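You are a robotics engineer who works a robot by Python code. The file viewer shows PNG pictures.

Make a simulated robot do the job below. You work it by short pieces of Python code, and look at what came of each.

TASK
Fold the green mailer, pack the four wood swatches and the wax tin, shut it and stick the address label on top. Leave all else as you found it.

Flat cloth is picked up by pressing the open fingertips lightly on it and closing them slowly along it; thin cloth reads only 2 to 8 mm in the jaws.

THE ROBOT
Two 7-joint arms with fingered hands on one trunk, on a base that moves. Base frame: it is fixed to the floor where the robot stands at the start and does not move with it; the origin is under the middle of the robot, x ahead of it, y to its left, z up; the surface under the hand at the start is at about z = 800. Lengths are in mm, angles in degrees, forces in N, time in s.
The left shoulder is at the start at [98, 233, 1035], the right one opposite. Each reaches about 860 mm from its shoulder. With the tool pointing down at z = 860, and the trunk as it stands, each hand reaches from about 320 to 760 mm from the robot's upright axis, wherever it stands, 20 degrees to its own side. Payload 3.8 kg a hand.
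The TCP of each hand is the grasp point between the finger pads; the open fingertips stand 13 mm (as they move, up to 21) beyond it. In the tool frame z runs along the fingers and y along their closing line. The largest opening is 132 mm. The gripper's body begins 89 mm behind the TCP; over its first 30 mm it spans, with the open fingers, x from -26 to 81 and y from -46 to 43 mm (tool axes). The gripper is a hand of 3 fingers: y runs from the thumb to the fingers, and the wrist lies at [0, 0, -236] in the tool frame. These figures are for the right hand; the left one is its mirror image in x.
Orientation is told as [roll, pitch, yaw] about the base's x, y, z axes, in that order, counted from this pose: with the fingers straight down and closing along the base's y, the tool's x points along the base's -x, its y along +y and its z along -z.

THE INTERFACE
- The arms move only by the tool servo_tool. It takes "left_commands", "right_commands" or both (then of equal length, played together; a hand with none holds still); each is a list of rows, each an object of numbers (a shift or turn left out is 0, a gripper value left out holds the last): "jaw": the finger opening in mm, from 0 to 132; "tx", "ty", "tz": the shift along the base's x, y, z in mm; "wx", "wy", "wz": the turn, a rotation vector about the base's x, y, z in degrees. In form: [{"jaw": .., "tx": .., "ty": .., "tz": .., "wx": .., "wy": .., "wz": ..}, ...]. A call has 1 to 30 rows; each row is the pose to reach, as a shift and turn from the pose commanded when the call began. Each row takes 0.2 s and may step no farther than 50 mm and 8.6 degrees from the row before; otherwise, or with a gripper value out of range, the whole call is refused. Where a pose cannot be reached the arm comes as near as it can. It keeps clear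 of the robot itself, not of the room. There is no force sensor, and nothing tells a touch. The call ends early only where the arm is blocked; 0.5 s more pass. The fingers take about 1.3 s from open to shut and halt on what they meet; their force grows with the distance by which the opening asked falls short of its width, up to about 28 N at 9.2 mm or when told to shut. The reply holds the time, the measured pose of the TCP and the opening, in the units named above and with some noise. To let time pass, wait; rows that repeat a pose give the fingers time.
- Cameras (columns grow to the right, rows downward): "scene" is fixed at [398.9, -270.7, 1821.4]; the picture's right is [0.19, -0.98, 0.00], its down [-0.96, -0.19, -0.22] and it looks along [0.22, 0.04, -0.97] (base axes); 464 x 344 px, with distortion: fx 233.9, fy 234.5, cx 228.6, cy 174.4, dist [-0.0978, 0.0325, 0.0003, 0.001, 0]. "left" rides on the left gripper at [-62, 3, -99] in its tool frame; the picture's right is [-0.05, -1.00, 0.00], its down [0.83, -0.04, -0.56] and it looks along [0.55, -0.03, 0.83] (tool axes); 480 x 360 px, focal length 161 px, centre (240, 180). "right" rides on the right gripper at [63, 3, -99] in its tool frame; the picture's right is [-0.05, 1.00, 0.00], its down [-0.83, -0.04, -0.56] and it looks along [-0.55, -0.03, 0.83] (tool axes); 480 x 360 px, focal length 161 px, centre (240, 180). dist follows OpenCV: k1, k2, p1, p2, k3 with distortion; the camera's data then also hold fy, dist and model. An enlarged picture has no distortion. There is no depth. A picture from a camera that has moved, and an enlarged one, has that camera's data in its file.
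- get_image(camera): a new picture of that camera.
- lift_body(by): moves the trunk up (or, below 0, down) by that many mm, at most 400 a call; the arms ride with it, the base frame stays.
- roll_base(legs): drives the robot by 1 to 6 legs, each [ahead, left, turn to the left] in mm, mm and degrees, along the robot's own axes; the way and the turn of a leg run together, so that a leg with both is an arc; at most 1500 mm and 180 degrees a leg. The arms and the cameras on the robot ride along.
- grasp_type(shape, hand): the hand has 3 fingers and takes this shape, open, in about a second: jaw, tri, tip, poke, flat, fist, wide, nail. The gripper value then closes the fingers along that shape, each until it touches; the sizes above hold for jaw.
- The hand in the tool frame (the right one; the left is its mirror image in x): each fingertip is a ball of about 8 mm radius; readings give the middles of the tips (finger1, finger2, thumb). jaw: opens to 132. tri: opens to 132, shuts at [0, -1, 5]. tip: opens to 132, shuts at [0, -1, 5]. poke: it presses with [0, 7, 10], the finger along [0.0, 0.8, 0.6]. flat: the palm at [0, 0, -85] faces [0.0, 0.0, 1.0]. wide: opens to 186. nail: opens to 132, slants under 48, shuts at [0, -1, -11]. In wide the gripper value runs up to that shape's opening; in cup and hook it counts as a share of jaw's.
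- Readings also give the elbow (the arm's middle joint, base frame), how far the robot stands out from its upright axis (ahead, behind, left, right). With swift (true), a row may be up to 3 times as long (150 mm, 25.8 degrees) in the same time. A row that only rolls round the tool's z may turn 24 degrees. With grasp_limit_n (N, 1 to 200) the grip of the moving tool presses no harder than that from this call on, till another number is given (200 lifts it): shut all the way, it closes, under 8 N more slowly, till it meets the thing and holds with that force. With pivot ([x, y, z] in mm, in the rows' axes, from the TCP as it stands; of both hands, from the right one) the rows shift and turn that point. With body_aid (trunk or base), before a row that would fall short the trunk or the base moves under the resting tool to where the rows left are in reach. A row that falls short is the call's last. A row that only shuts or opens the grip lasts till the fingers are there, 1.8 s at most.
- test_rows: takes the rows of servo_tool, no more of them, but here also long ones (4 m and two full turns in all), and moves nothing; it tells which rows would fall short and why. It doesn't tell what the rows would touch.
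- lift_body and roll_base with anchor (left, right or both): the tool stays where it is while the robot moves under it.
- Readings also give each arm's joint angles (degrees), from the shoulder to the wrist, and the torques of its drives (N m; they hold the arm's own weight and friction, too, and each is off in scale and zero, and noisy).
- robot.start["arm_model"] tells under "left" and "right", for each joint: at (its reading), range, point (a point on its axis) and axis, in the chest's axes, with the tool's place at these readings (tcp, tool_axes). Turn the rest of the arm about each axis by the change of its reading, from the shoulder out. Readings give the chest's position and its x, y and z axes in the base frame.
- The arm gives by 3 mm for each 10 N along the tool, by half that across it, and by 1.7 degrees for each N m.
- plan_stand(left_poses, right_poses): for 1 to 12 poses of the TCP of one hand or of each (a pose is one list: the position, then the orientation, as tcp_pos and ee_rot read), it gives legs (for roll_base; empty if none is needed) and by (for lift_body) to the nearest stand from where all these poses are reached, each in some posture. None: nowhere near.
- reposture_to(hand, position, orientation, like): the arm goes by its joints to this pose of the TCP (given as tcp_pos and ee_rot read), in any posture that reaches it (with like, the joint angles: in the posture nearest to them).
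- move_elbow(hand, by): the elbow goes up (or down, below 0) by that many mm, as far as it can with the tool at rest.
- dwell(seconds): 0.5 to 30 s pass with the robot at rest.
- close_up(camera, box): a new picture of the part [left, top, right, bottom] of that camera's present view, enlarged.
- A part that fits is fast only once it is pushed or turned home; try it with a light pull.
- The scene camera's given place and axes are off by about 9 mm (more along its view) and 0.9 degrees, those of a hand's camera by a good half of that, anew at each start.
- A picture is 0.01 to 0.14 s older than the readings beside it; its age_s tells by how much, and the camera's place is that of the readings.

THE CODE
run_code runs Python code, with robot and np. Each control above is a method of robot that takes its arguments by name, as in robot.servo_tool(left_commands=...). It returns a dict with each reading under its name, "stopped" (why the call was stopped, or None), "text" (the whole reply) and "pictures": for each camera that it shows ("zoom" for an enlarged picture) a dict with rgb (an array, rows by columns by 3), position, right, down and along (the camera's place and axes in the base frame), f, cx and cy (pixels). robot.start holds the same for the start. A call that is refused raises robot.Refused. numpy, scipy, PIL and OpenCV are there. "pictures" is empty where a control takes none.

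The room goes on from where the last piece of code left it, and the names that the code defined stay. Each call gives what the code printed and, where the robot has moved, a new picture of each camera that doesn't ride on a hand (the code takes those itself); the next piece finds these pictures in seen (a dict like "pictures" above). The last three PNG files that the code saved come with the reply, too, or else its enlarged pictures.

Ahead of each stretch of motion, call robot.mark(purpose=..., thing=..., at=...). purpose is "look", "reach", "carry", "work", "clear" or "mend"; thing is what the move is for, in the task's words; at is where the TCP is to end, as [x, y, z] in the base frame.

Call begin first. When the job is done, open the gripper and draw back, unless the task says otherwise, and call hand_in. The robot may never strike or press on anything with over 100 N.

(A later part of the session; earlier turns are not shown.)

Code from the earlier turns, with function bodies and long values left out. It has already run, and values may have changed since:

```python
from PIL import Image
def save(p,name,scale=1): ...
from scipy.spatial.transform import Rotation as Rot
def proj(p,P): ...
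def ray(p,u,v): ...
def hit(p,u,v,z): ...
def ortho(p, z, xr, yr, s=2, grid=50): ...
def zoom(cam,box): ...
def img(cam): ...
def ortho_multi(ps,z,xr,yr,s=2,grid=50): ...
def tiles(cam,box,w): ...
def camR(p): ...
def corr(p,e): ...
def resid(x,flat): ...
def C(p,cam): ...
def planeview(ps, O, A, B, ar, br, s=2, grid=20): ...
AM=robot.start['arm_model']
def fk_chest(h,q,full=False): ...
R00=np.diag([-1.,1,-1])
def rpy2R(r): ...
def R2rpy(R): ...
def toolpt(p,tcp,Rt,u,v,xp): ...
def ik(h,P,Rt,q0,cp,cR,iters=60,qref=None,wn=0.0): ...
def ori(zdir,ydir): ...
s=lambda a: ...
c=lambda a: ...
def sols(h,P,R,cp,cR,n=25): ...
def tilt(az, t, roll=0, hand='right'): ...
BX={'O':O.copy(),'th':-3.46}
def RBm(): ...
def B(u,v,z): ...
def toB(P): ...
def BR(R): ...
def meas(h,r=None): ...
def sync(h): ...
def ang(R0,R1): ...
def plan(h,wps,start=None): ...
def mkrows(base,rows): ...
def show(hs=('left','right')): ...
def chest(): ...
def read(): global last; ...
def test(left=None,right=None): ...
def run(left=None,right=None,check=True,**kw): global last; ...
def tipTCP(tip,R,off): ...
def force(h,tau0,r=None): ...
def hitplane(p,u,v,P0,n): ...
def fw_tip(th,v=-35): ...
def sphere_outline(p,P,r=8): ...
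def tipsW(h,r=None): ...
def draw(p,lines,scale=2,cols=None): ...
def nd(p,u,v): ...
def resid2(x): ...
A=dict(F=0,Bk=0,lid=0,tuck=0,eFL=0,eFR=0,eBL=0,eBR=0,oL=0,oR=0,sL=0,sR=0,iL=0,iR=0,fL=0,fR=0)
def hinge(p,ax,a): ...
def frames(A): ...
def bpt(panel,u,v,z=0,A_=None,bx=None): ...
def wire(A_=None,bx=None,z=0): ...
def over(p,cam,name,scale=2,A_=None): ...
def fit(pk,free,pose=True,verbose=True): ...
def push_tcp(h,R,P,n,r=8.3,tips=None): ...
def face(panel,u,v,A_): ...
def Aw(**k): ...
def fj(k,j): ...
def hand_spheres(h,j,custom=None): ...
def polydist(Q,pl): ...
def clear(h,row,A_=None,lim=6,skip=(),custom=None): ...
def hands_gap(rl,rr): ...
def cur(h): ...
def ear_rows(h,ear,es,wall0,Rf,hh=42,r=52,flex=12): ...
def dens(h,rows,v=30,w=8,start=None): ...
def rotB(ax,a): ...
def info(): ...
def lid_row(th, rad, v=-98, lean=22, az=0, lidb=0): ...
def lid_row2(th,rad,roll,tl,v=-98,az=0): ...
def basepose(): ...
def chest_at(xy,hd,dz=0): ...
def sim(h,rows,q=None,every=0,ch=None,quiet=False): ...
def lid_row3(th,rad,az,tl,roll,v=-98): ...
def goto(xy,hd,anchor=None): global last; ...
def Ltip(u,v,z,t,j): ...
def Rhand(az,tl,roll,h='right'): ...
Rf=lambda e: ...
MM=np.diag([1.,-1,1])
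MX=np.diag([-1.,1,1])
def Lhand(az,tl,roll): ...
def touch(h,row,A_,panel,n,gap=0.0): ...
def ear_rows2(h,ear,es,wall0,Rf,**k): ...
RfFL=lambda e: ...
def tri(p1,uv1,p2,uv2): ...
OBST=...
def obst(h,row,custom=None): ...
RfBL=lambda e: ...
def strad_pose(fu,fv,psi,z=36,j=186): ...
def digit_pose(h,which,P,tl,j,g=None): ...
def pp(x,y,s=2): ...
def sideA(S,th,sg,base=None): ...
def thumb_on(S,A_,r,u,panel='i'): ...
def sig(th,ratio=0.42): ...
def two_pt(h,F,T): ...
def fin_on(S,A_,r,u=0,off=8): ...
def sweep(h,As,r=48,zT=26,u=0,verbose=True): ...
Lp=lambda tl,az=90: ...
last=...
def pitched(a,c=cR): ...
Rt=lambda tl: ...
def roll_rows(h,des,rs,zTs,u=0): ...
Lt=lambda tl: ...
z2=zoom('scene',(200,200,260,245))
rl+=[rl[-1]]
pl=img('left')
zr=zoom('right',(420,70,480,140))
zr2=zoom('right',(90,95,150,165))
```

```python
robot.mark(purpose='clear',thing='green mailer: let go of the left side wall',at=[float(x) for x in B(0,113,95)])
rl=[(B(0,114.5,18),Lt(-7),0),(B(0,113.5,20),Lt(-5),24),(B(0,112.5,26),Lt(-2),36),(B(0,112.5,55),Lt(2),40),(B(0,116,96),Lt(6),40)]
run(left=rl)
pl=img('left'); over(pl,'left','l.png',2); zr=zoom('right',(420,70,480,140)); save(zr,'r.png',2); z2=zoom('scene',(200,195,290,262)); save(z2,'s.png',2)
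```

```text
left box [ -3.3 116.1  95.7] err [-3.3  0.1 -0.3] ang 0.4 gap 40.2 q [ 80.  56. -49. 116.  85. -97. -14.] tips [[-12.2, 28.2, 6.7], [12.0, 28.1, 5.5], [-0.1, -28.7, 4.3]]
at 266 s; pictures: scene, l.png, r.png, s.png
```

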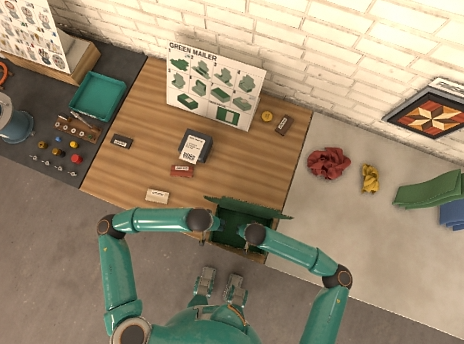

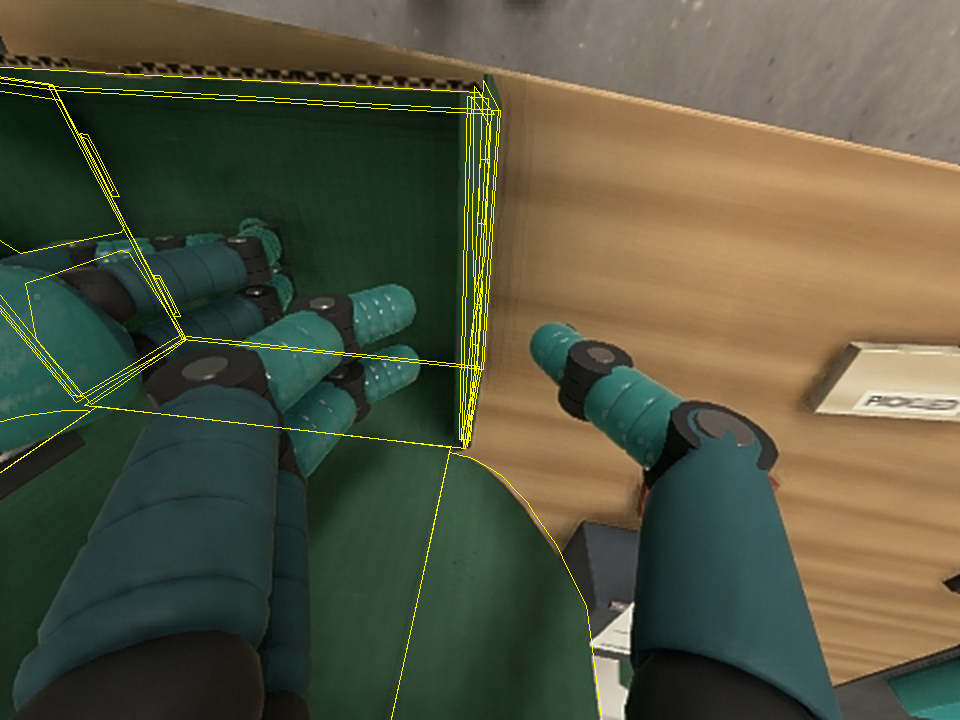

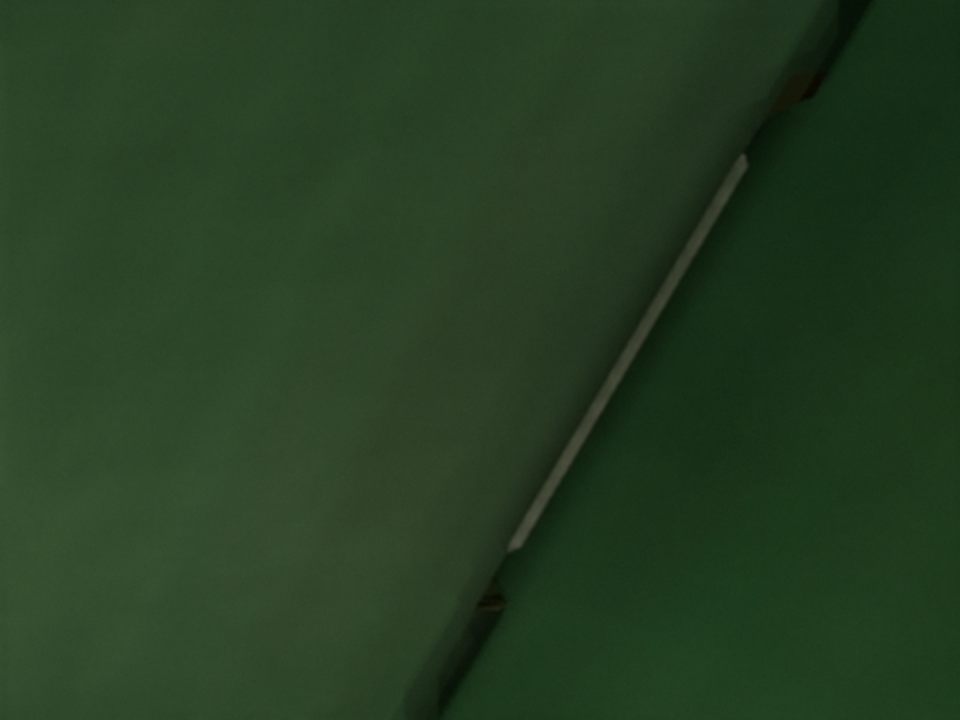

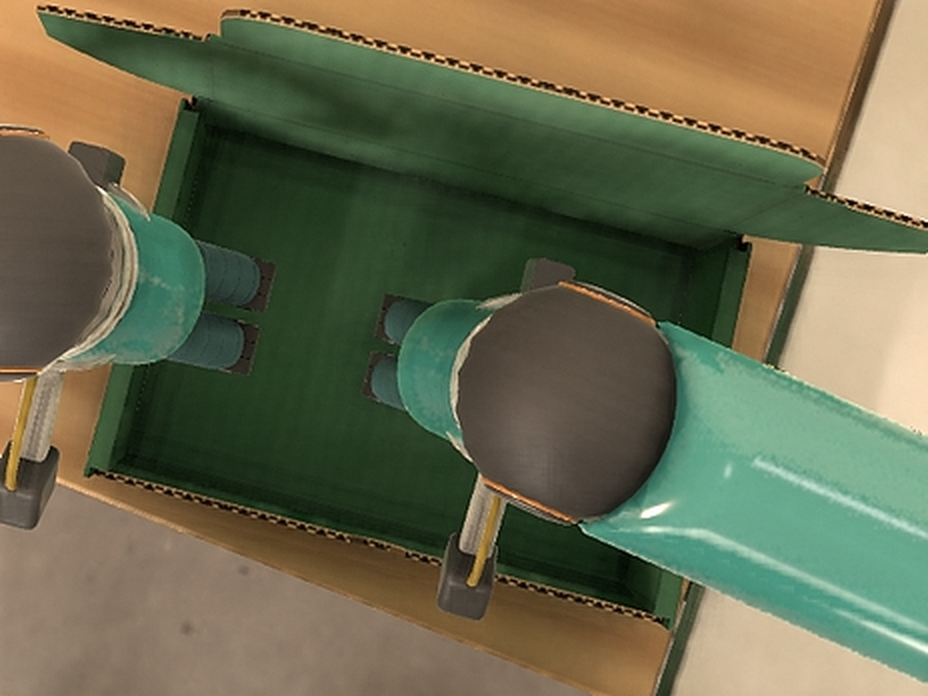

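```python
zs={}
for nm,(cx_,cy_) in dict(pickled=(157,196),cherry=(181,170),ebony=(122,142),walnut=(284,125),tin=(267,117)).items():
    zs[nm]=zoom('scene',(cx_-20,cy_-15,cx_+20,cy_+15))
ims=[]
for nm,c_ in dict(pickled=(443,57),cherry=(577,-22),ebony=(656,292),walnut=(888,-434),tin=(912,-348)).items():
    ims.append(ortho_multi([C(zs[nm],'scene')],815,(c_[0]-70,c_[0]+70),(c_[1]-70,c_[1]+70),s=3,grid=20))
W=Image.new('RGB',(420*3,420*2))
for i,im in enumerate(ims): W.paste(im,(420*(i%3),420*(i//3)))
W.save('s.png')
zl=zoom('left',(390,150,480,220)); save(zl,'l.png',2)
```

```text
at 266 s; pictures: s.png, l.png
```

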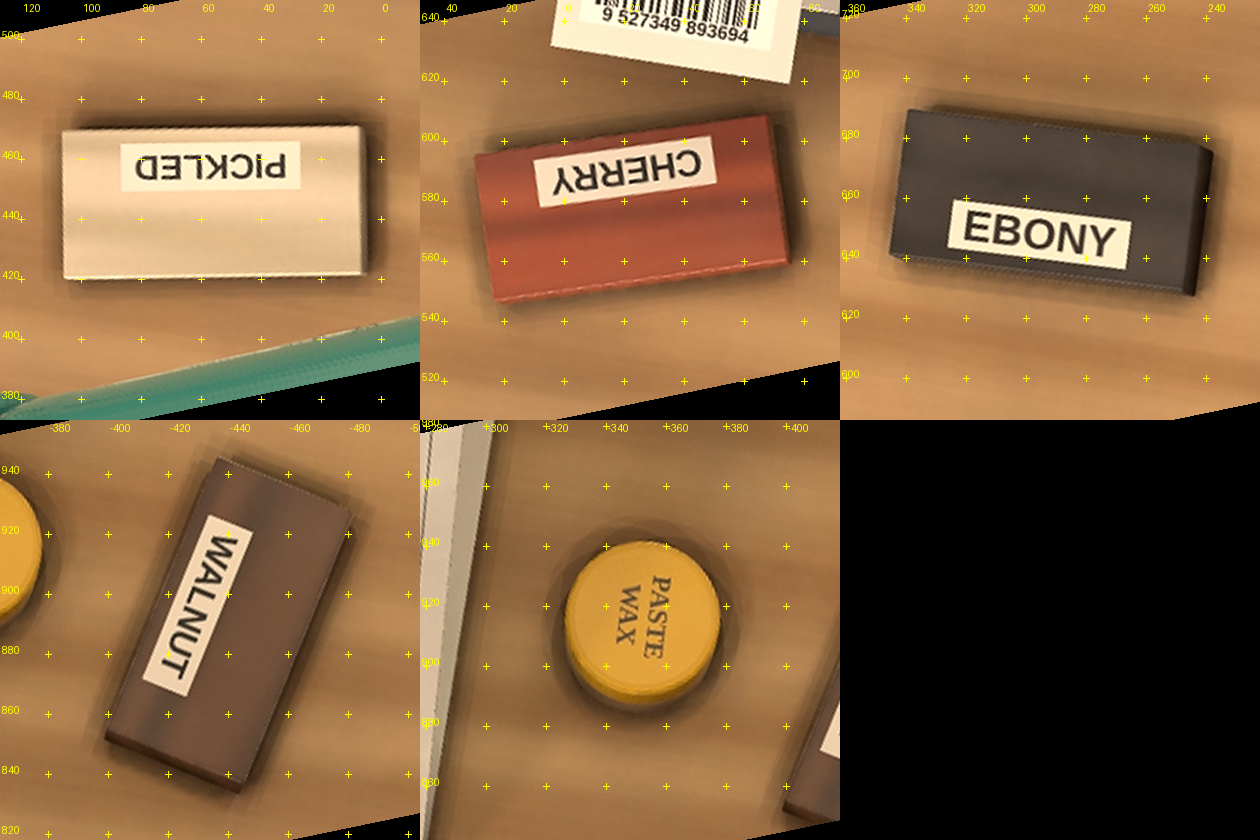

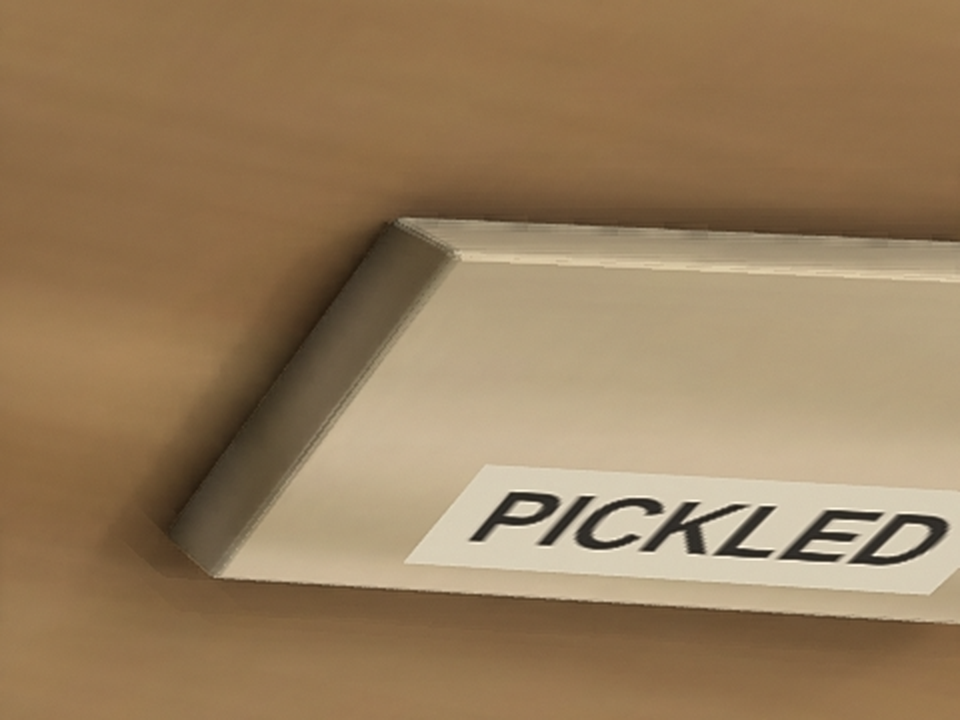

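```python
ql=C(zl,'left')
for b,t in (((393,219),(459,256)),((168,538),(215,577))):
    Pb=hit(ql,*pp(*b),800.3); d=ray(ql,*pp(*t)); o=ql['position']; s_=((Pb-o)[:2]@d[:2])/(d[:2]@d[:2]); print(Pb.round(1),(o+s_*d).round(1))
def opx(nm,px,py,i,z):
    c_=dict(pickled=(443,57),cherry=(577,-22),ebony=(656,292),walnut=(888,-434),tin=(912,-348))[nm]
    P=np.array([c_[0]+70-(py-420*(i//3))/3,c_[1]+70-(px-420*(i%3))/3,815.]); o=C(zs[nm],'scene')['position']; return o+(P-o)*(z-o[2])/(815-o[2])
SW={}
for i,(nm,cs) in enumerate((('pickled',[(63,130),(361,126),(361,275),(64,279)]),('cherry',[(475,156),(767,115),(788,263),(496,303)]),('ebony',[(908,110),(1199,143),(1183,290),(891,253)]),('walnut',[(217,457),(353,511),(242,784),(107,731)]))):
    c4=np.array([opx(nm,x,y,i,810.3) for x,y in cs]); e1=(c4[1]-c4[0]+c4[2]-c4[3])/2; e2=(c4[3]-c4[0]+c4[2]-c4[1])/2
    L,S_=(e1,e2) if np.linalg.norm(e1)>np.linalg.norm(e2) else (e2,e1)
    SW[nm]=(c4.mean(0),np.degrees(np.arctan2(L[1],L[0]))%180); print(nm,SW[nm][0].round(1),round(SW[nm][1],1),np.linalg.norm(L).round(1),np.linalg.norm(S_).round(1))
for z_ in (815,820): print('tin',opx('tin',643,618,4,z_).round(1))
zp=zoom('scene',(160,40,270,132)); save(zp,'p.png',2.6)
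info(); print(last['left_joint angles'],last['right_joint angles']); print(OBST)
```

```text
[424.    9.6 800.3] [423.9   9.7 809. ]
[473.9  11.2 800.3] [473.8  11.4 808.3]
pickled [445.7  57.8 810.3] 90.8 99.6 49.9
cherry [578.1 -21.3 810.3] 97.9 98.7 49.9
ebony [660.9 296.2 810.3] 83.2 98.3 48.9
walnut [ 893.4 -441.4  810.3] 158.0 98.8 48.8
tin [ 916.  -352.3  815. ]
tin [ 913.4 -351.9  820. ]
['time: 266.1', "left joints allow a turn about the tool's z of: [150.0, -190.0]", 'trunk travel left (down, up): [-426.0, 55.0]', 'robot x, y, heading: [-54.9, -306.0, -3.8]', 'stands out: [476.0, 280.0, 490.0, 381.0]', 'chest position: [-33.9, -307.0, 1129.7]', 'chest axes: [[0.9393, -0.0615, -0.3375], [0.0654, 0.9979, 0.0001], [0.3368, -0.0221, 0.9413]]']
[80.4, 55.6, -49.2, 116.5, 84.6, -97.1, -13.7] [87.2, 38.3, -67.3, 103.9, 75.2, -90.5, -8.7]
{'label': ([array([729.31972883, -30.58844476]), array([ 717.89014964, -105.11182966]), array([605.70480429, -87.70737171]), array([617.91919126, -12.60685738])], 874, 876.5), 'holder': ([array([757.97747989, -14.11122556]), array([ 740.61253696, -129.8170294 ]), array([ 634.71553892, -114.11285376]), array([651.61490693,   1.5215931 ])], 800, 875), 'cherry': ([array([595.00659666,  29.87788866]), array([609.39123724, -68.49205559]), array([560.73511109, -75.21631135]), array([547.22475382,  22.69005266])], 800, 816), 'pickled': ([array([469.15061087, 106.06727658]), array([471.24637161,   7.12507441]), array([421.62513904,   5.5059155 ]), array([420.64379337, 105.54569171])], 800, 816)}
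at 266 s; pictures: p.png
```

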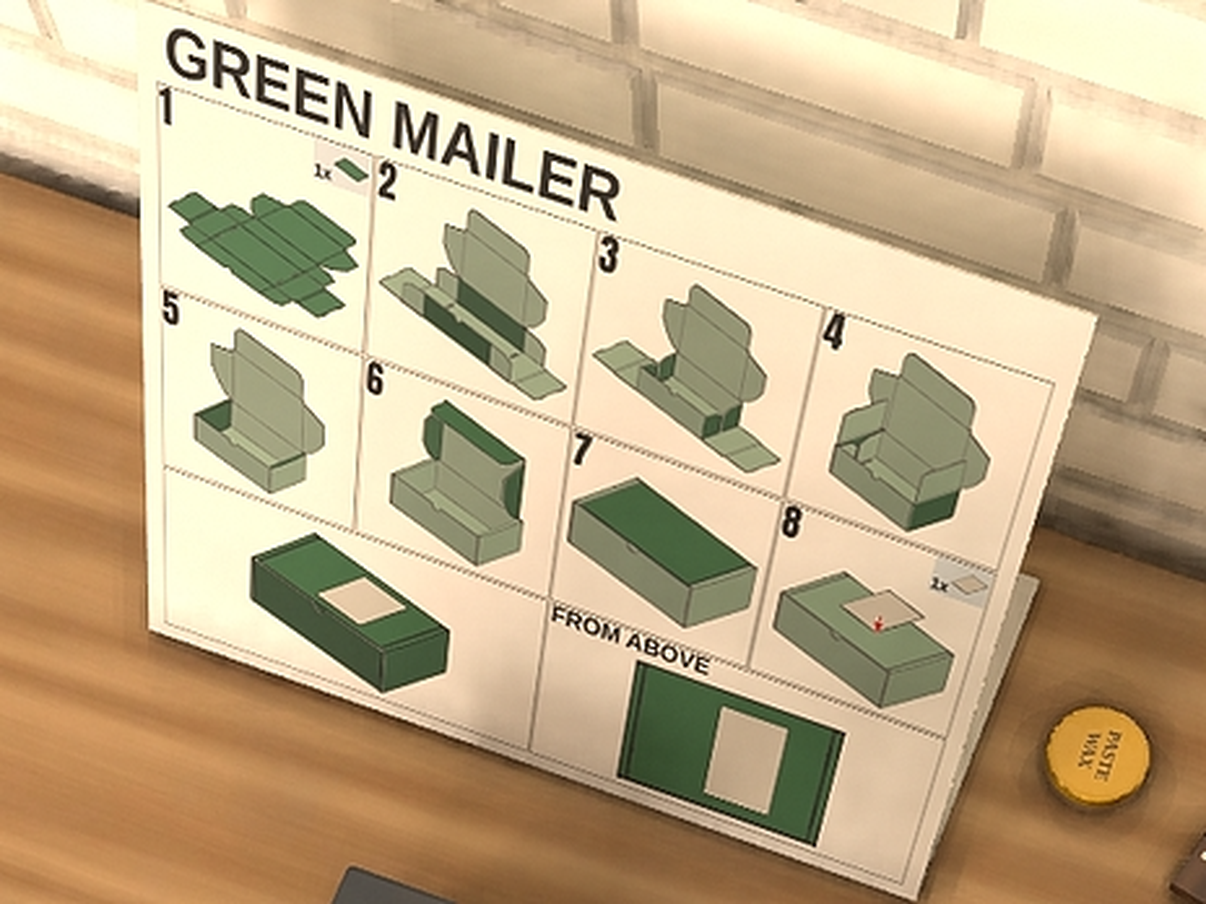

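```python
print({k:robot.start[k] for k in robot.start if k not in ('pictures','arm_model','text')})
print(AM['right']['range'], AM['right']['point'])
def ps_(l=None,r=None):
    kw={}
    if l: kw['left_poses']=l
    if r: kw['right_poses']=r
    o=robot.plan_stand(**kw); print(o['text'])
ps_(r=[[915,-352,815,0,0,0]]); ps_(r=[[893,-441,813,0,0,-22]]); ps_(r=[[915,-352,815,0,0,0],[893,-441,813,0,0,-22]]); ps_(l=[[661,296,813,0,0,83]])
z=zoom('scene',(120,230,340,344)); save(z,'s.png',2)
```

```text
{'stopped': None, 'time': 0.0, 'left_tcp_pos': [433.8, 67.0, 1027.1], 'left_ee_rot': [0.0, 0.0, 0.1], 'left_finger_gap': 131.8, 'left_shape': 'jaw', 'left_fingertips': [[-12.1, 74.0, 5.5], [11.8, 73.7, 4.4], [0.3, -75.3, 3.6]], 'left_joint angles': [133.8, 53.9, -58.5, 101.5, -65.6, 110.6, -5.2], 'left_joint torques': [13.64, 3.97, 5.78, -0.87, 0.03, 0.13, 0.07], 'left_elbow': [381.1, 337.1, 1145.1], 'right_tcp_pos': [349.9, -389.6, 972.7], 'right_ee_rot': [0.1, 0.0, 0.0], 'right_finger_gap': 132.0, 'right_shape': 'jaw', 'right_fingertips': [[12.0, 74.2, 5.0], [-11.4, 73.7, 5.6], [-0.6, -75.0, 4.3]], 'right_joint angles': [20.9, 100.0, 45.0, 118.4, 114.8, -115.2, -46.0], 'right_joint torques': [4.33, 10.75, 5.09, -1.88, 0.12, -0.01, 0.07], 'right_elbow': [137.8, -553.6, 1072.2], 'trunk travel left (down, up)': [-325.0, 157.0], 'robot x, y, heading': [0.5, 1.1, 0.0], 'stands out': [521.0, 283.0, 406.0, 622.0], 'chest position': [50.6, -0.2, 1024.9], 'chest axes': [[0.8578, 0.0, -0.514], [0.0, 1.0, 0.0], [0.514, 0.0, 0.8578]]}
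[[-66.0, 170.0], [-23.0, 147.0], [-147.0, 147.0], [2.0, 144.0], [-164.0, 164.0], [-115.0, 115.0], [-172.0, 172.0]] [[20.0, -173.9, 0.0], [27.3, -242.5, 1.3], [31.6, -337.5, 18.8], [53.8, -553.8, 86.1], [93.1, -517.0, 170.0], [161.9, -389.8, 311.6], [190.2, -389.8, 264.5]]
legs: [[300.0, 300.0, 0.0], [0.0, 0.0, 30.0]]
by: 0.0
legs: [[300.0, 300.0, 0.0], [0.0, 0.0, 30.0]]
by: 0.0
legs: [[300.0, 300.0, 0.0], [0.0, 0.0, 30.0]]
by: 0.0
legs: [[150.0, 225.0, 0.0]]
by: 0.0
at 266 s; pictures: scene, s.png
```

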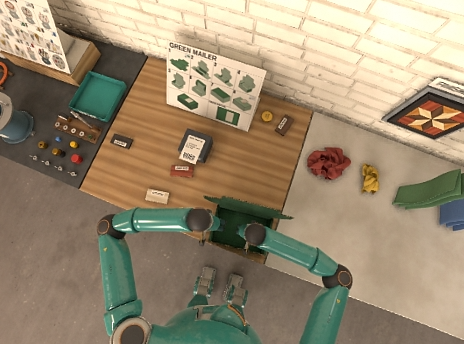

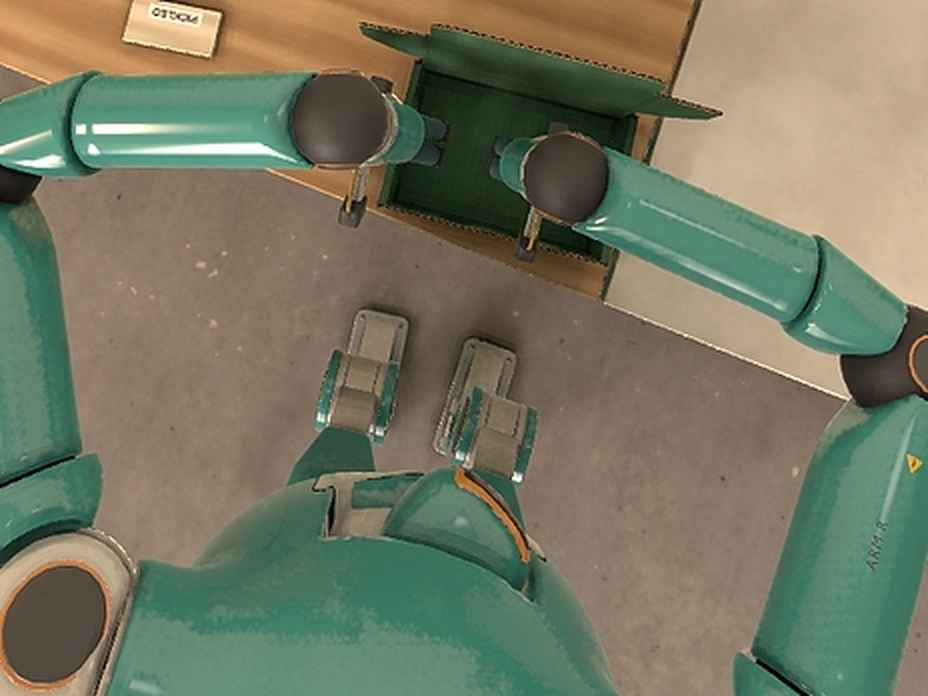

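```python
cR=cur('right'); R0r=tilt(90,0,0)
rr=[(cR[0]+[0,0,12],cR[1],12),(cR[0]+[0,0,30],cR[1],12)]+plan('right',[(B(-8,-40,105),None,20,38),(B(-25,-150,135),BR(tilt(90,8,0)),50,42),(B(-30,-260,140),BR(tilt(90,8,0)),70,42)],start=(cR[0]+[0,0,30],cR[1],12))
Pp=B(0,112,57); rl=[(B(0,113,78),Lt(3),36),(B(0,112,60),Lt(0),30),(Pp,Lt(0),0)]; rl+=[rl[-1]]*4
O0=BX['O'].copy(); O1=np.array([424.,-228.,O0[2]]); dth=-3.0
for a in (0.06,0.2,0.4,0.6,0.8,0.94,1.0):
    Rz=Rot.from_euler('z',dth*a,degrees=True).as_matrix(); rl.append((O0+(O1-O0)*a+Rz@(Pp-O0),Rz@Lt(0),0))
print(len(rr),[clear('right',r,None,8) for r in rr[2:]])
robot.mark(purpose='carry',thing='green mailer: slide it back from the table edge, clear of the way to the far goods',at=[float(x) for x in rl[-1][0]])
if run(left=rl,right=rr):
    BX['O']=O1; BX['th']+=dth
    z2=zoom('scene',(180,175,280,250)); over(z2,'scene','s.png',2); pl=img('left'); over(pl,'left','l.png',2)
```

```text
10 [{}, {}, {}, {}, {}, {}, {}, {}]
left box [ 43.2 215.   57.4] err [-0.4  1.5  0.4] ang 0.2 gap 5.7 q [ 76.  64. -51. 108.  81. -95. -33.] tips [[-12.3, 10.0, 4.5], [12.1, 10.9, 5.0], [0.3, -9.7, 2.9]]
right box [ -30.3 -259.3  138.1] err [-0.3  0.7 -1.9] ang 0.2 gap 69.2 q [ 75.  83. -43. 121. 100. -89. -35.] tips [[11.7, 41.7, 4.1], [-11.1, 42.2, 3.8], [0.1, -43.8, 4.2]]
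at 270 s; pictures: scene, s.png, l.png
```

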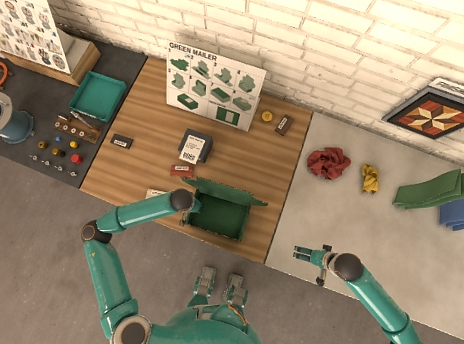

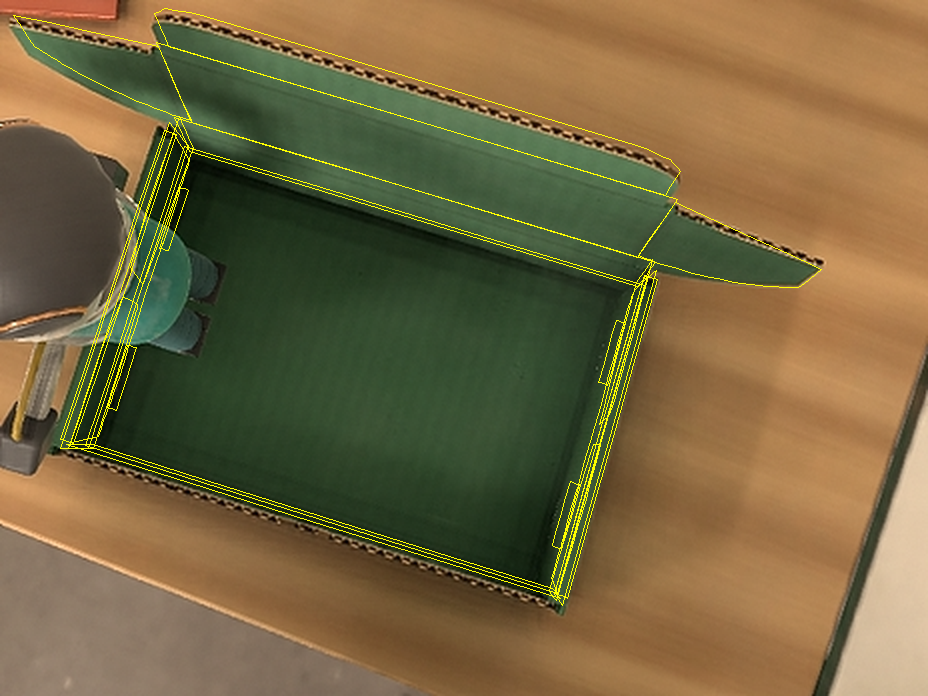

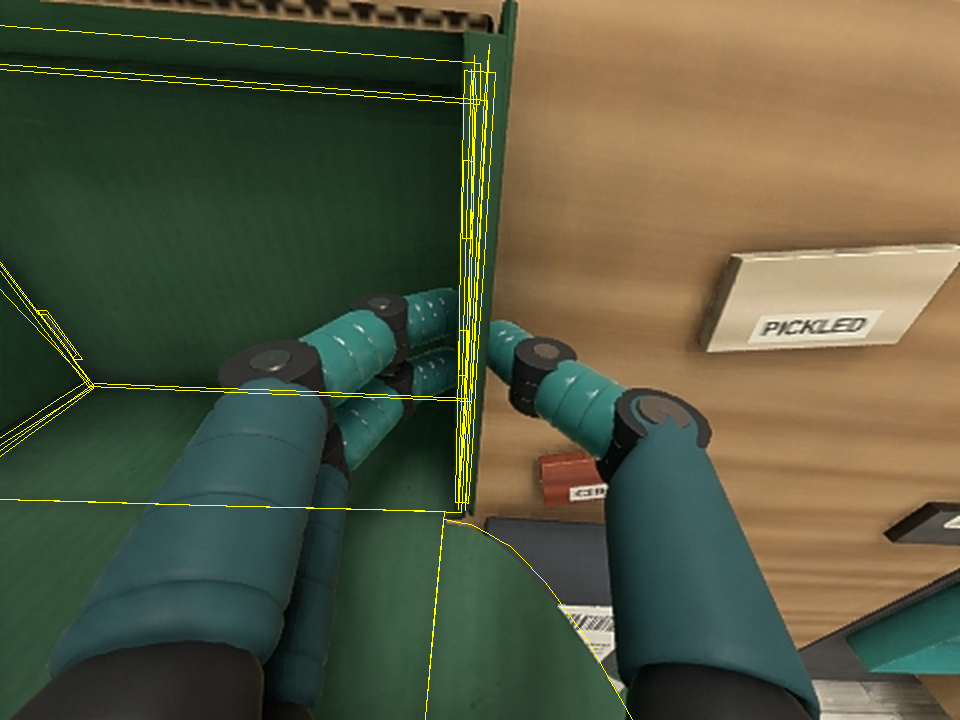

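```python
pk=[(z2,'scene','oL',-75,189,52,452,2),(z2,'scene','oL',75,189,162,129,2),(z2,'scene','oR',-75,-189,561,612,2),(z2,'scene','oR',75,-189,654,279,2),(z2,'scene','fR',262,-168,823,264,2),(z2,'scene','fL',262,168,10,21,2),(z2,'scene','F',-146.5,-112.5,552,607,2),(z2,'scene','F',-146.5,112.5,64,452,2),(pl,'left','base',74,-108,92,385,2),(pl,'left','oL',-75,189,510,2,2),(pl,'left','oL',75,189,472,514,2)]
fit(pk,['F','Bk']); print(BX,A)
ql=C(pl,'left'); c4=np.array([hit(ql,*pp(*p),809) for p in ((737,254),(958,244),(897,343),(708,351))]); print(c4.round(1),c4.mean(0).round(1))
def Ryaw(h,yaw,az=0,t=0):
    R=Rot.from_euler('z',yaw,degrees=True).as_matrix()@R00
    if t: R=Rot.from_rotvec(np.array([s(az),-c(az),0])*np.radians(t)).as_matrix()@R
    return R
print(ang(Ryaw('left',BX['th']),BR(MM@tilt(90,0,0)@MX)), R00)
```

```text
shift [-3.2  1.3  0.1] {'F': np.float64(90.7), 'Bk': np.float64(85.0)} res [1.5 0.3 0.6 1.  2.4 2.2 1.8 1.2 3.4 2.2 3.1]
{'O': array([ 420.76457688, -226.6984603 ,  803.1       ]), 'th': np.float64(-5.042284073872417)} {'F': np.float64(90.73889104102365), 'Bk': np.float64(84.9715871168355), 'lid': 0.5, 'tuck': 0, 'eFL': 89, 'eFR': 89, 'eBL': 89, 'eBR': 89, 'oL': 90, 'oR': 90, 'sL': 90, 'sR': 90, 'iL': 90, 'iR': 90, 'fL': 0, 'fR': 4}
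[[419.5   5.6 809. ]
 [418.4 103.3 809. ]
 [470.2 111.1 809. ]
 [471.6  11.  809. ]] [444.9  57.8 809. ]
180.0 [[-1.  0.  0.]
 [ 0.  1.  0.]
 [ 0.  0. -1.]]
at 270 s; pictures: none, as the robot has not moved
```

```python
from scipy.interpolate import PchipInterpolator
def flow(h,wps,start=None,vmax=44,wmax=8,v0=18,v1=10,acc=14):
    """smooth path through (P,R,jaw) waypoints, speed ramping at both ends"""
    st=start or cur(h); W=[st]+[(np.asarray(P,float),R,j) for P,R,j in wps]
    for i in range(1,len(W)): W[i]=(W[i][0],W[i-1][1] if W[i][1] is None else W[i][1],W[i-1][2] if W[i][2] is None else W[i][2])
    L=np.cumsum([0]+[max(np.linalg.norm(b[0]-a[0]),ang(a[1],b[1])*vmax/wmax,1e-3) for a,b in zip(W,W[1:])])
    fP=PchipInterpolator(L,np.array([w[0] for w in W])); 
    def at(s_):
        i=min(np.searchsorted(L,s_,side='right')-1,len(W)-2); a=(s_-L[i])/(L[i+1]-L[i])
        return fP(s_),Rot.from_rotvec(Rot.from_matrix(W[i+1][1]@W[i][1].T).as_rotvec()*a).as_matrix()@W[i][1],W[i][2]+(W[i+1][2]-W[i][2])*a
    n=1
    while True:
        v=np.minimum(vmax,np.minimum(v0+acc*np.arange(n),v1+acc*np.arange(n)[::-1]))
        if v.sum()>=L[-1]: break
        n+=1
    rows=[at(s_) for s_ in np.cumsum(v)*L[-1]/v.sum()]
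    return dens(h,rows,v=49,w=8.5,start=st)
def chk(h,rows,A_=None,lim=6):
    for i,r in enumerate(rows):
        c_=clear(h,r,A_,lim); o_=obst(h,r)
        if c_ or o_: print(i,r[0].round(0),round(r[2]),c_,o_)
def mk(p,t,P): robot.mark(purpose=p,thing=t,at=[float(x) for x in P])
Lt=lambda tl: BR(MM@tilt(90,tl,0)@MX)
OBST.pop('pickled')
c0=cur('left'); Pg=np.array([445.3,57.8,813.6]); Rg=Ryaw('left',180.8)
rl=[(c0[0],c0[1],26)]+flow('left',[(c0[0]+[0,0,22],None,32),(c0[0]+[3,25,45],None,60),([440,15,895],Rg,110),([445.3,55,850],Rg,118),(Pg,Rg,118)],start=(c0[0],c0[1],26),v1=7)
chk('left',rl); print(len(rl))
mk('reach','pickled wood swatch',Pg)
if run(left=rl):
    pl=img('left'); save(pl,'l.png',2)
    run(left=[(Pg,Rg,0)],grasp_limit_n=14); pl=img('left'); save(pl,'l2.png',2)
```

```text
9 [445.  58. 814.] 118 {'table': ('f1tip', 0.3)} {}
10
left box [-1.000e-01  2.853e+02  9.800e+00] err [ 0.4 -0.3 -0.7] ang 0.3 gap 114.8 q [ 60.  81. -47.  99.  84. -81. -54.] tips [[-11.6, 67.9, 4.4], [11.6, 67.8, 4.6], [-1.1, -67.9, 4.7]]
left box [  0.7 285.7  10.7] err [1.3 0.1 0.2] ang 0.3 gap 106.2 q [ 60.  81. -47.  99.  84. -81. -54.] tips [[-11.9, 61.2, 4.8], [11.9, 59.9, 5.3], [-0.3, -62.0, 3.9]]
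at 274 s; pictures: scene, l.png, l2.png
```

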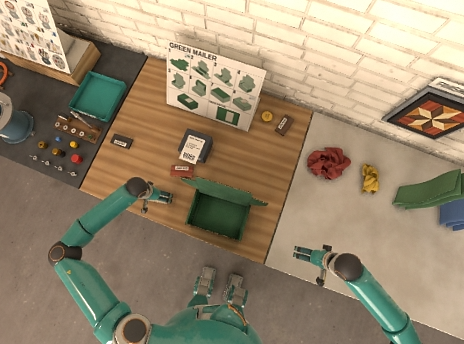

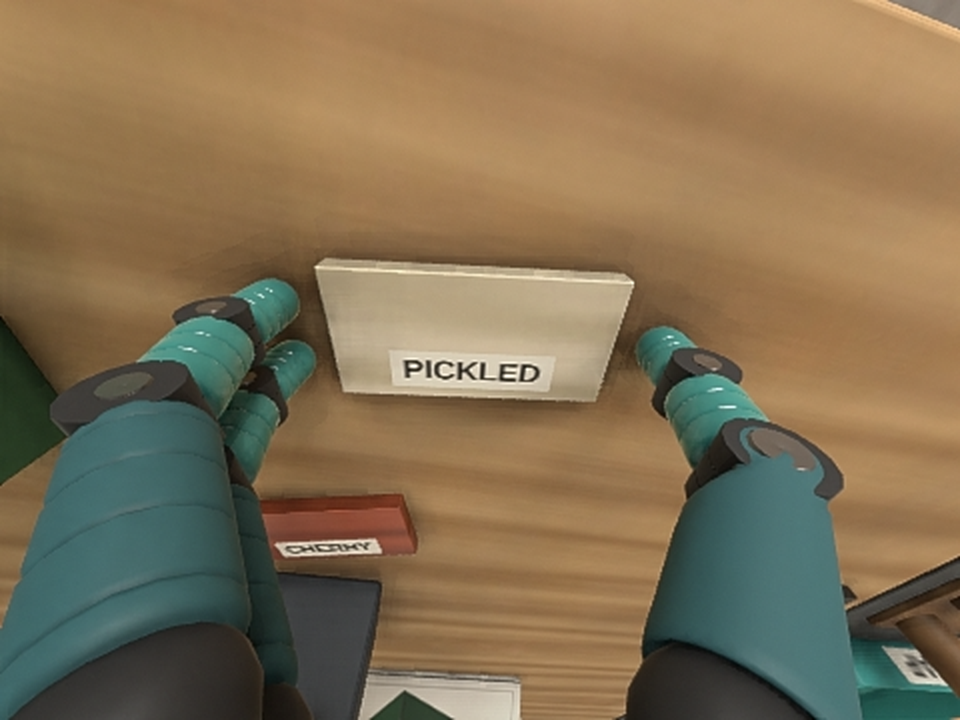

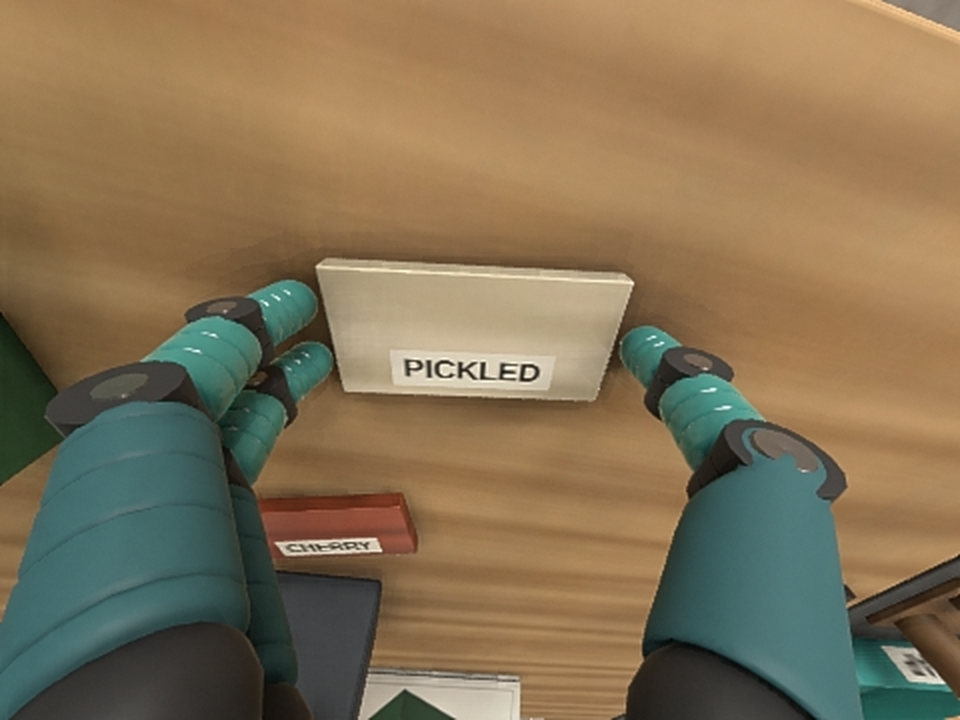

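```python
Pg2=Pg+[0,0,1.0]
run(left=[(Pg2,Rg,0)]*3); pl=img('left'); save(pl,'l2.png',2)
```

```text
left box [1.000e-01 2.855e+02 1.060e+01] err [ 0.7 -0.  -0.9] ang 0.4 gap 93.2 q [ 60.  81. -47.  99.  84. -81. -54.] tips [[-11.7, 54.1, 4.7], [11.7, 53.3, 4.2], [0.3, -58.9, 3.7]]
at 275 s; pictures: scene, l2.png
```

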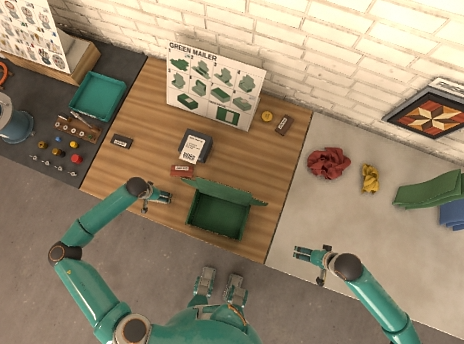

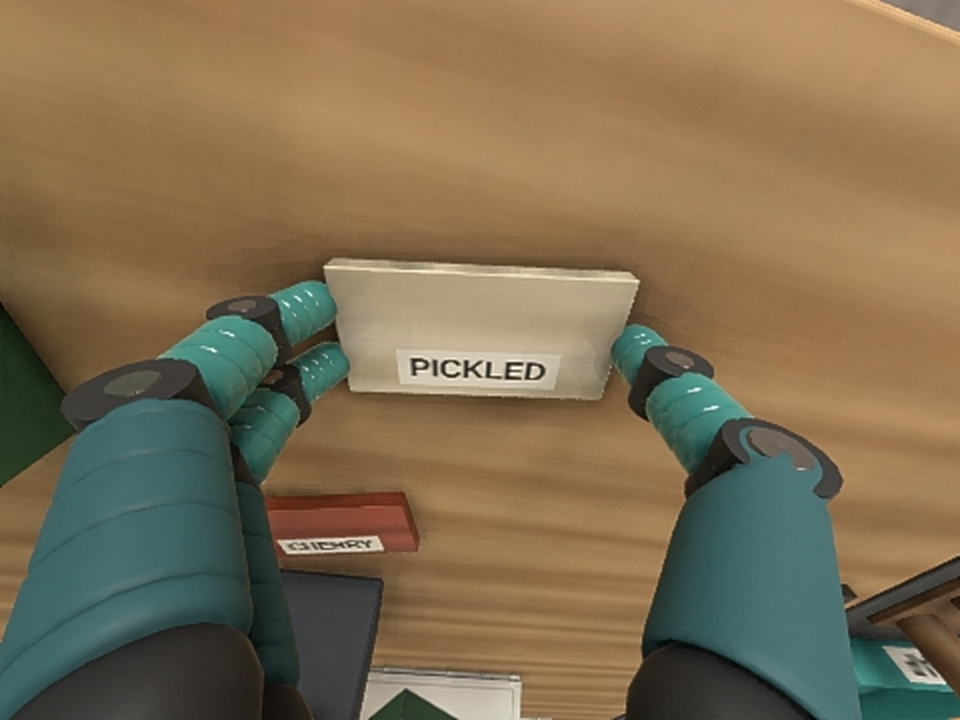

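```python
Pd=B(0,-29.5,11.3); Rd=Lt(0)
rl=flow('left',[(Pg2+[0,0,25],None,0),(Pg2+[-2,-25,75],None,0),(B(0,130,108),Rd,0),(B(0,20,106),Rd,0),(B(0,-27,70),Rd,0),(Pd,Rd,0)],v0=8,v1=6)
chk('left',[(P,R,100) for P,R,j in rl]); print(len(rl))
mk('carry','pickled wood swatch into the mailer',Pd)
if run(left=rl):
    pl=img('left'); save(pl,'l.png',2)
```

```text
12 [ 418. -256.  821.] 100 {'base': ('f1tip', 4.8)} {}
13 [ 418. -256.  814.] 100 {'base': ('f1tip', -1.7), 'table': ('f1tip', 1.1)} {}
14
left box [ -0.5 -30.1  13.3] err [-0.5 -0.6  2. ] ang 0.3 gap 91.1 q [ 82.  42. -60. 101.  73. -95. -19.] tips [[-12.4, 53.5, 5.1], [11.7, 53.3, 4.2], [0.4, -59.2, 3.6]]
at 278 s; pictures: scene, l.png
```

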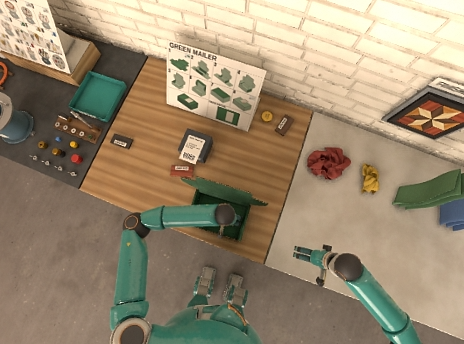

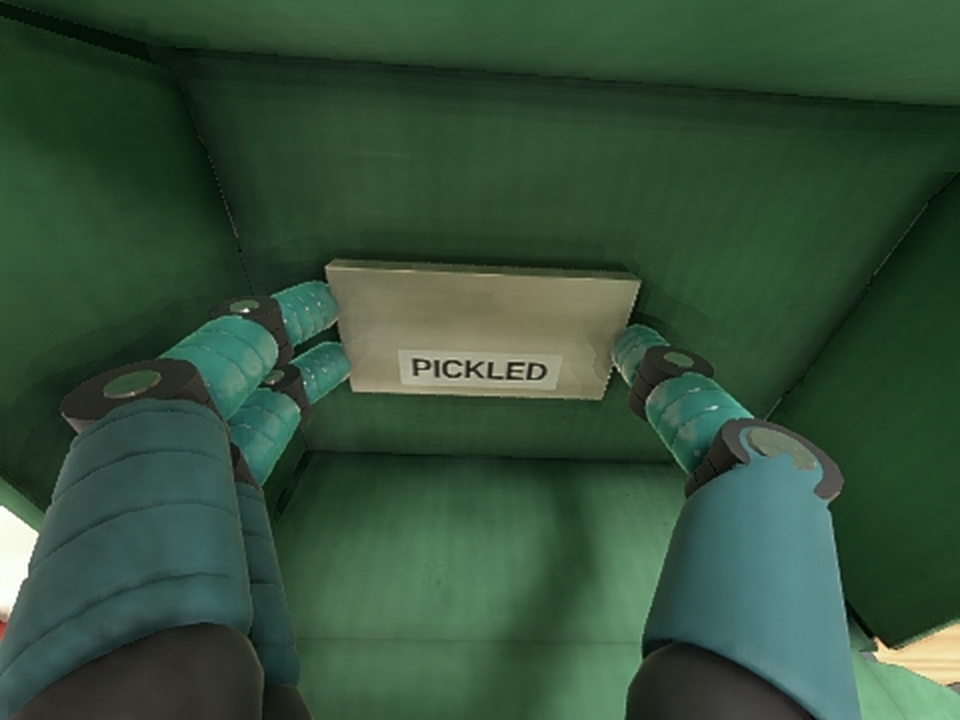

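```python
OBST.pop('cherry')
ch,a_=SW['cherry']; e_=np.array([c(a_-90),s(a_-90),0]); l_=np.array([c(a_),s(a_),0])
Pg=np.array([*ch[:2],814.8])-10*e_; Rg=Ryaw('left',90+a_)
rel=[(B(0,-29,14.5),Rd,106),(B(0,-28.5,17),Rd,112)]
rl=rel+flow('left',[(B(0,-26,50),None,112),(B(-2,10,98),None,112),(B(0,150,106),None,114),([485,35,895],Ryaw('left',184),116),(Pg-6*e_+45*l_+[0,0,42],Rg,118),(Pg-3*e_+6*l_+[0,0,22],Rg,118),(Pg,Rg,118)],start=rel[-1],v1=7)
chk('left',rl,lim=10); print(len(rl)); sim('left',rl,every=4); print(test(left=rl))
```

```text
0 [ 418. -256.  818.] 106 {'base': ('f1tip', 1.5), 'iR': ('f2_2', 6.1), 'table': ('f1tip', 4.3)} {}
1 [ 418. -255.  820.] 112 {'base': ('f1tip', 4.0), 'eBR': ('f2_2', 9.1), 'eFR': ('f1_2', 9.0), 'iR': ('f2_2', 4.8), 'table': ('f1tip', 6.8)} {}
2 [ 418. -254.  839.] 112 {'eBR': ('f2_2', 9.9), 'eFR': ('f1_2', 9.8), 'sR': ('f1_2', 9.0), 'iR': ('f1_2', 5.7)} {}
15 [567. -22. 823.] 118 {'table': ('f1tip', 9.2)} {'label': ('f2_1', 8.9)}
16 [568. -23. 815.] 118 {'table': ('f1tip', 1.5)} {'label': ('f2_1', 9.7)}
17
0 [ 89.  46. -70. 101.  79. -88. -17.] 0.0 27
4 [ 99.  57. -72. 107.  91. -88. -19.] 0.0 27
8 [ 95.  82. -74. 107.  96. -83. -42.] 0.0 32
12 [ 93.  76. -77.  81.  96. -81. -54.] 0.0 34
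16 [ 91.  61. -78.  67.  93. -77. -52.] 0.0 38
left n 17 worst err, margin [ 0.  27.1] end q [ 91.  61. -78.  67.  93. -77. -52.]
True
at 278 s; pictures: scene
```

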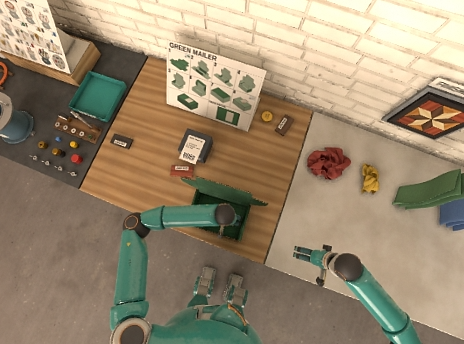

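```python
mk('reach','cherry wood swatch',Pg)
k=len(rl)-3; print(rl[k-1][0])
if run(left=rl[:k]):
    pl=img('left'); ql=C(pl,'left')
    lab=np.array([[*p,875.5] for p in [q[:2] for q in OBST['label'][0]]]); chs=np.array([np.array([*ch[:2],809])+a*50*l_+b*25*e_ for a,b in ((1,1),(1,-1),(-1,-1),(-1,1),(1,1))])
    draw(pl,[proj(ql,np.vstack([lab,lab[:1]])),proj(ql,chs)],2).save('l.png')
```

```text
[557.23674625  19.09644449 854.91131479]
left box [114.6 259.3  51.6] err [ 0.3  2.4 -0.2] ang 0.1 gap 117.8 q [ 79.  63. -51.  70.  80. -92. -56.] tips [[-12.0, 67.1, 4.5], [12.4, 67.1, 4.9], [0.0, -69.0, 3.7]]
at 281 s; pictures: scene, l.png
```

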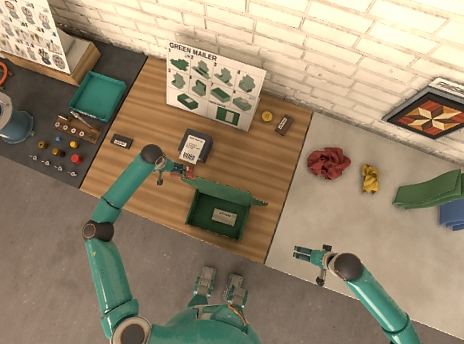

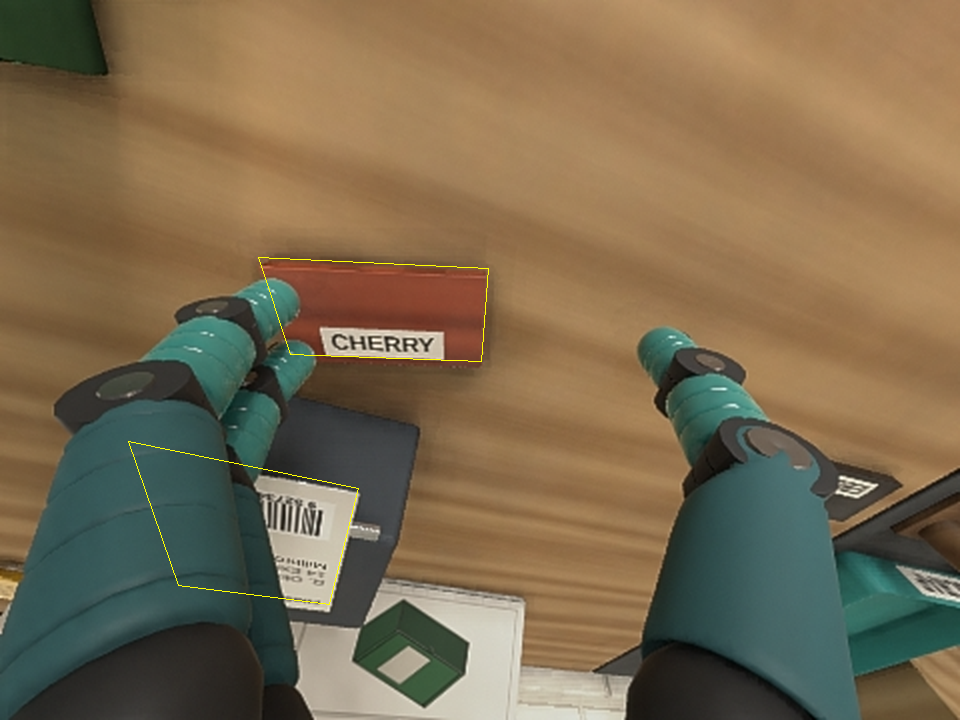

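```python
Pg=Pg+2.5*e_
rl=flow('left',[(Pg-3*e_+8*l_+[0,0,20],Rg,118),(Pg,Rg,118)],v1=7)
if run(left=rl):
    run(left=[(Pg,Rg,0)]*3); pl=img('left'); save(pl,'l.png',2)
```

```text
left box [132.6 219.3  10.7] err [ 1.2  2.6 -1. ] ang 0.1 gap 117.8 q [ 79.  56. -53.  66.  77. -89. -54.] tips [[-12.0, 67.1, 4.5], [12.4, 67.1, 4.9], [0.0, -69.0, 3.7]]
left box [132.8 217.8  11.6] err [ 1.4  1.1 -0.1] ang 0.3 gap 92.1 q [ 79.  56. -53.  66.  76. -89. -54.] tips [[-12.0, 53.9, 5.2], [11.8, 53.3, 4.8], [-0.4, -58.5, 4.6]]
at 285 s; pictures: scene, l.png
```

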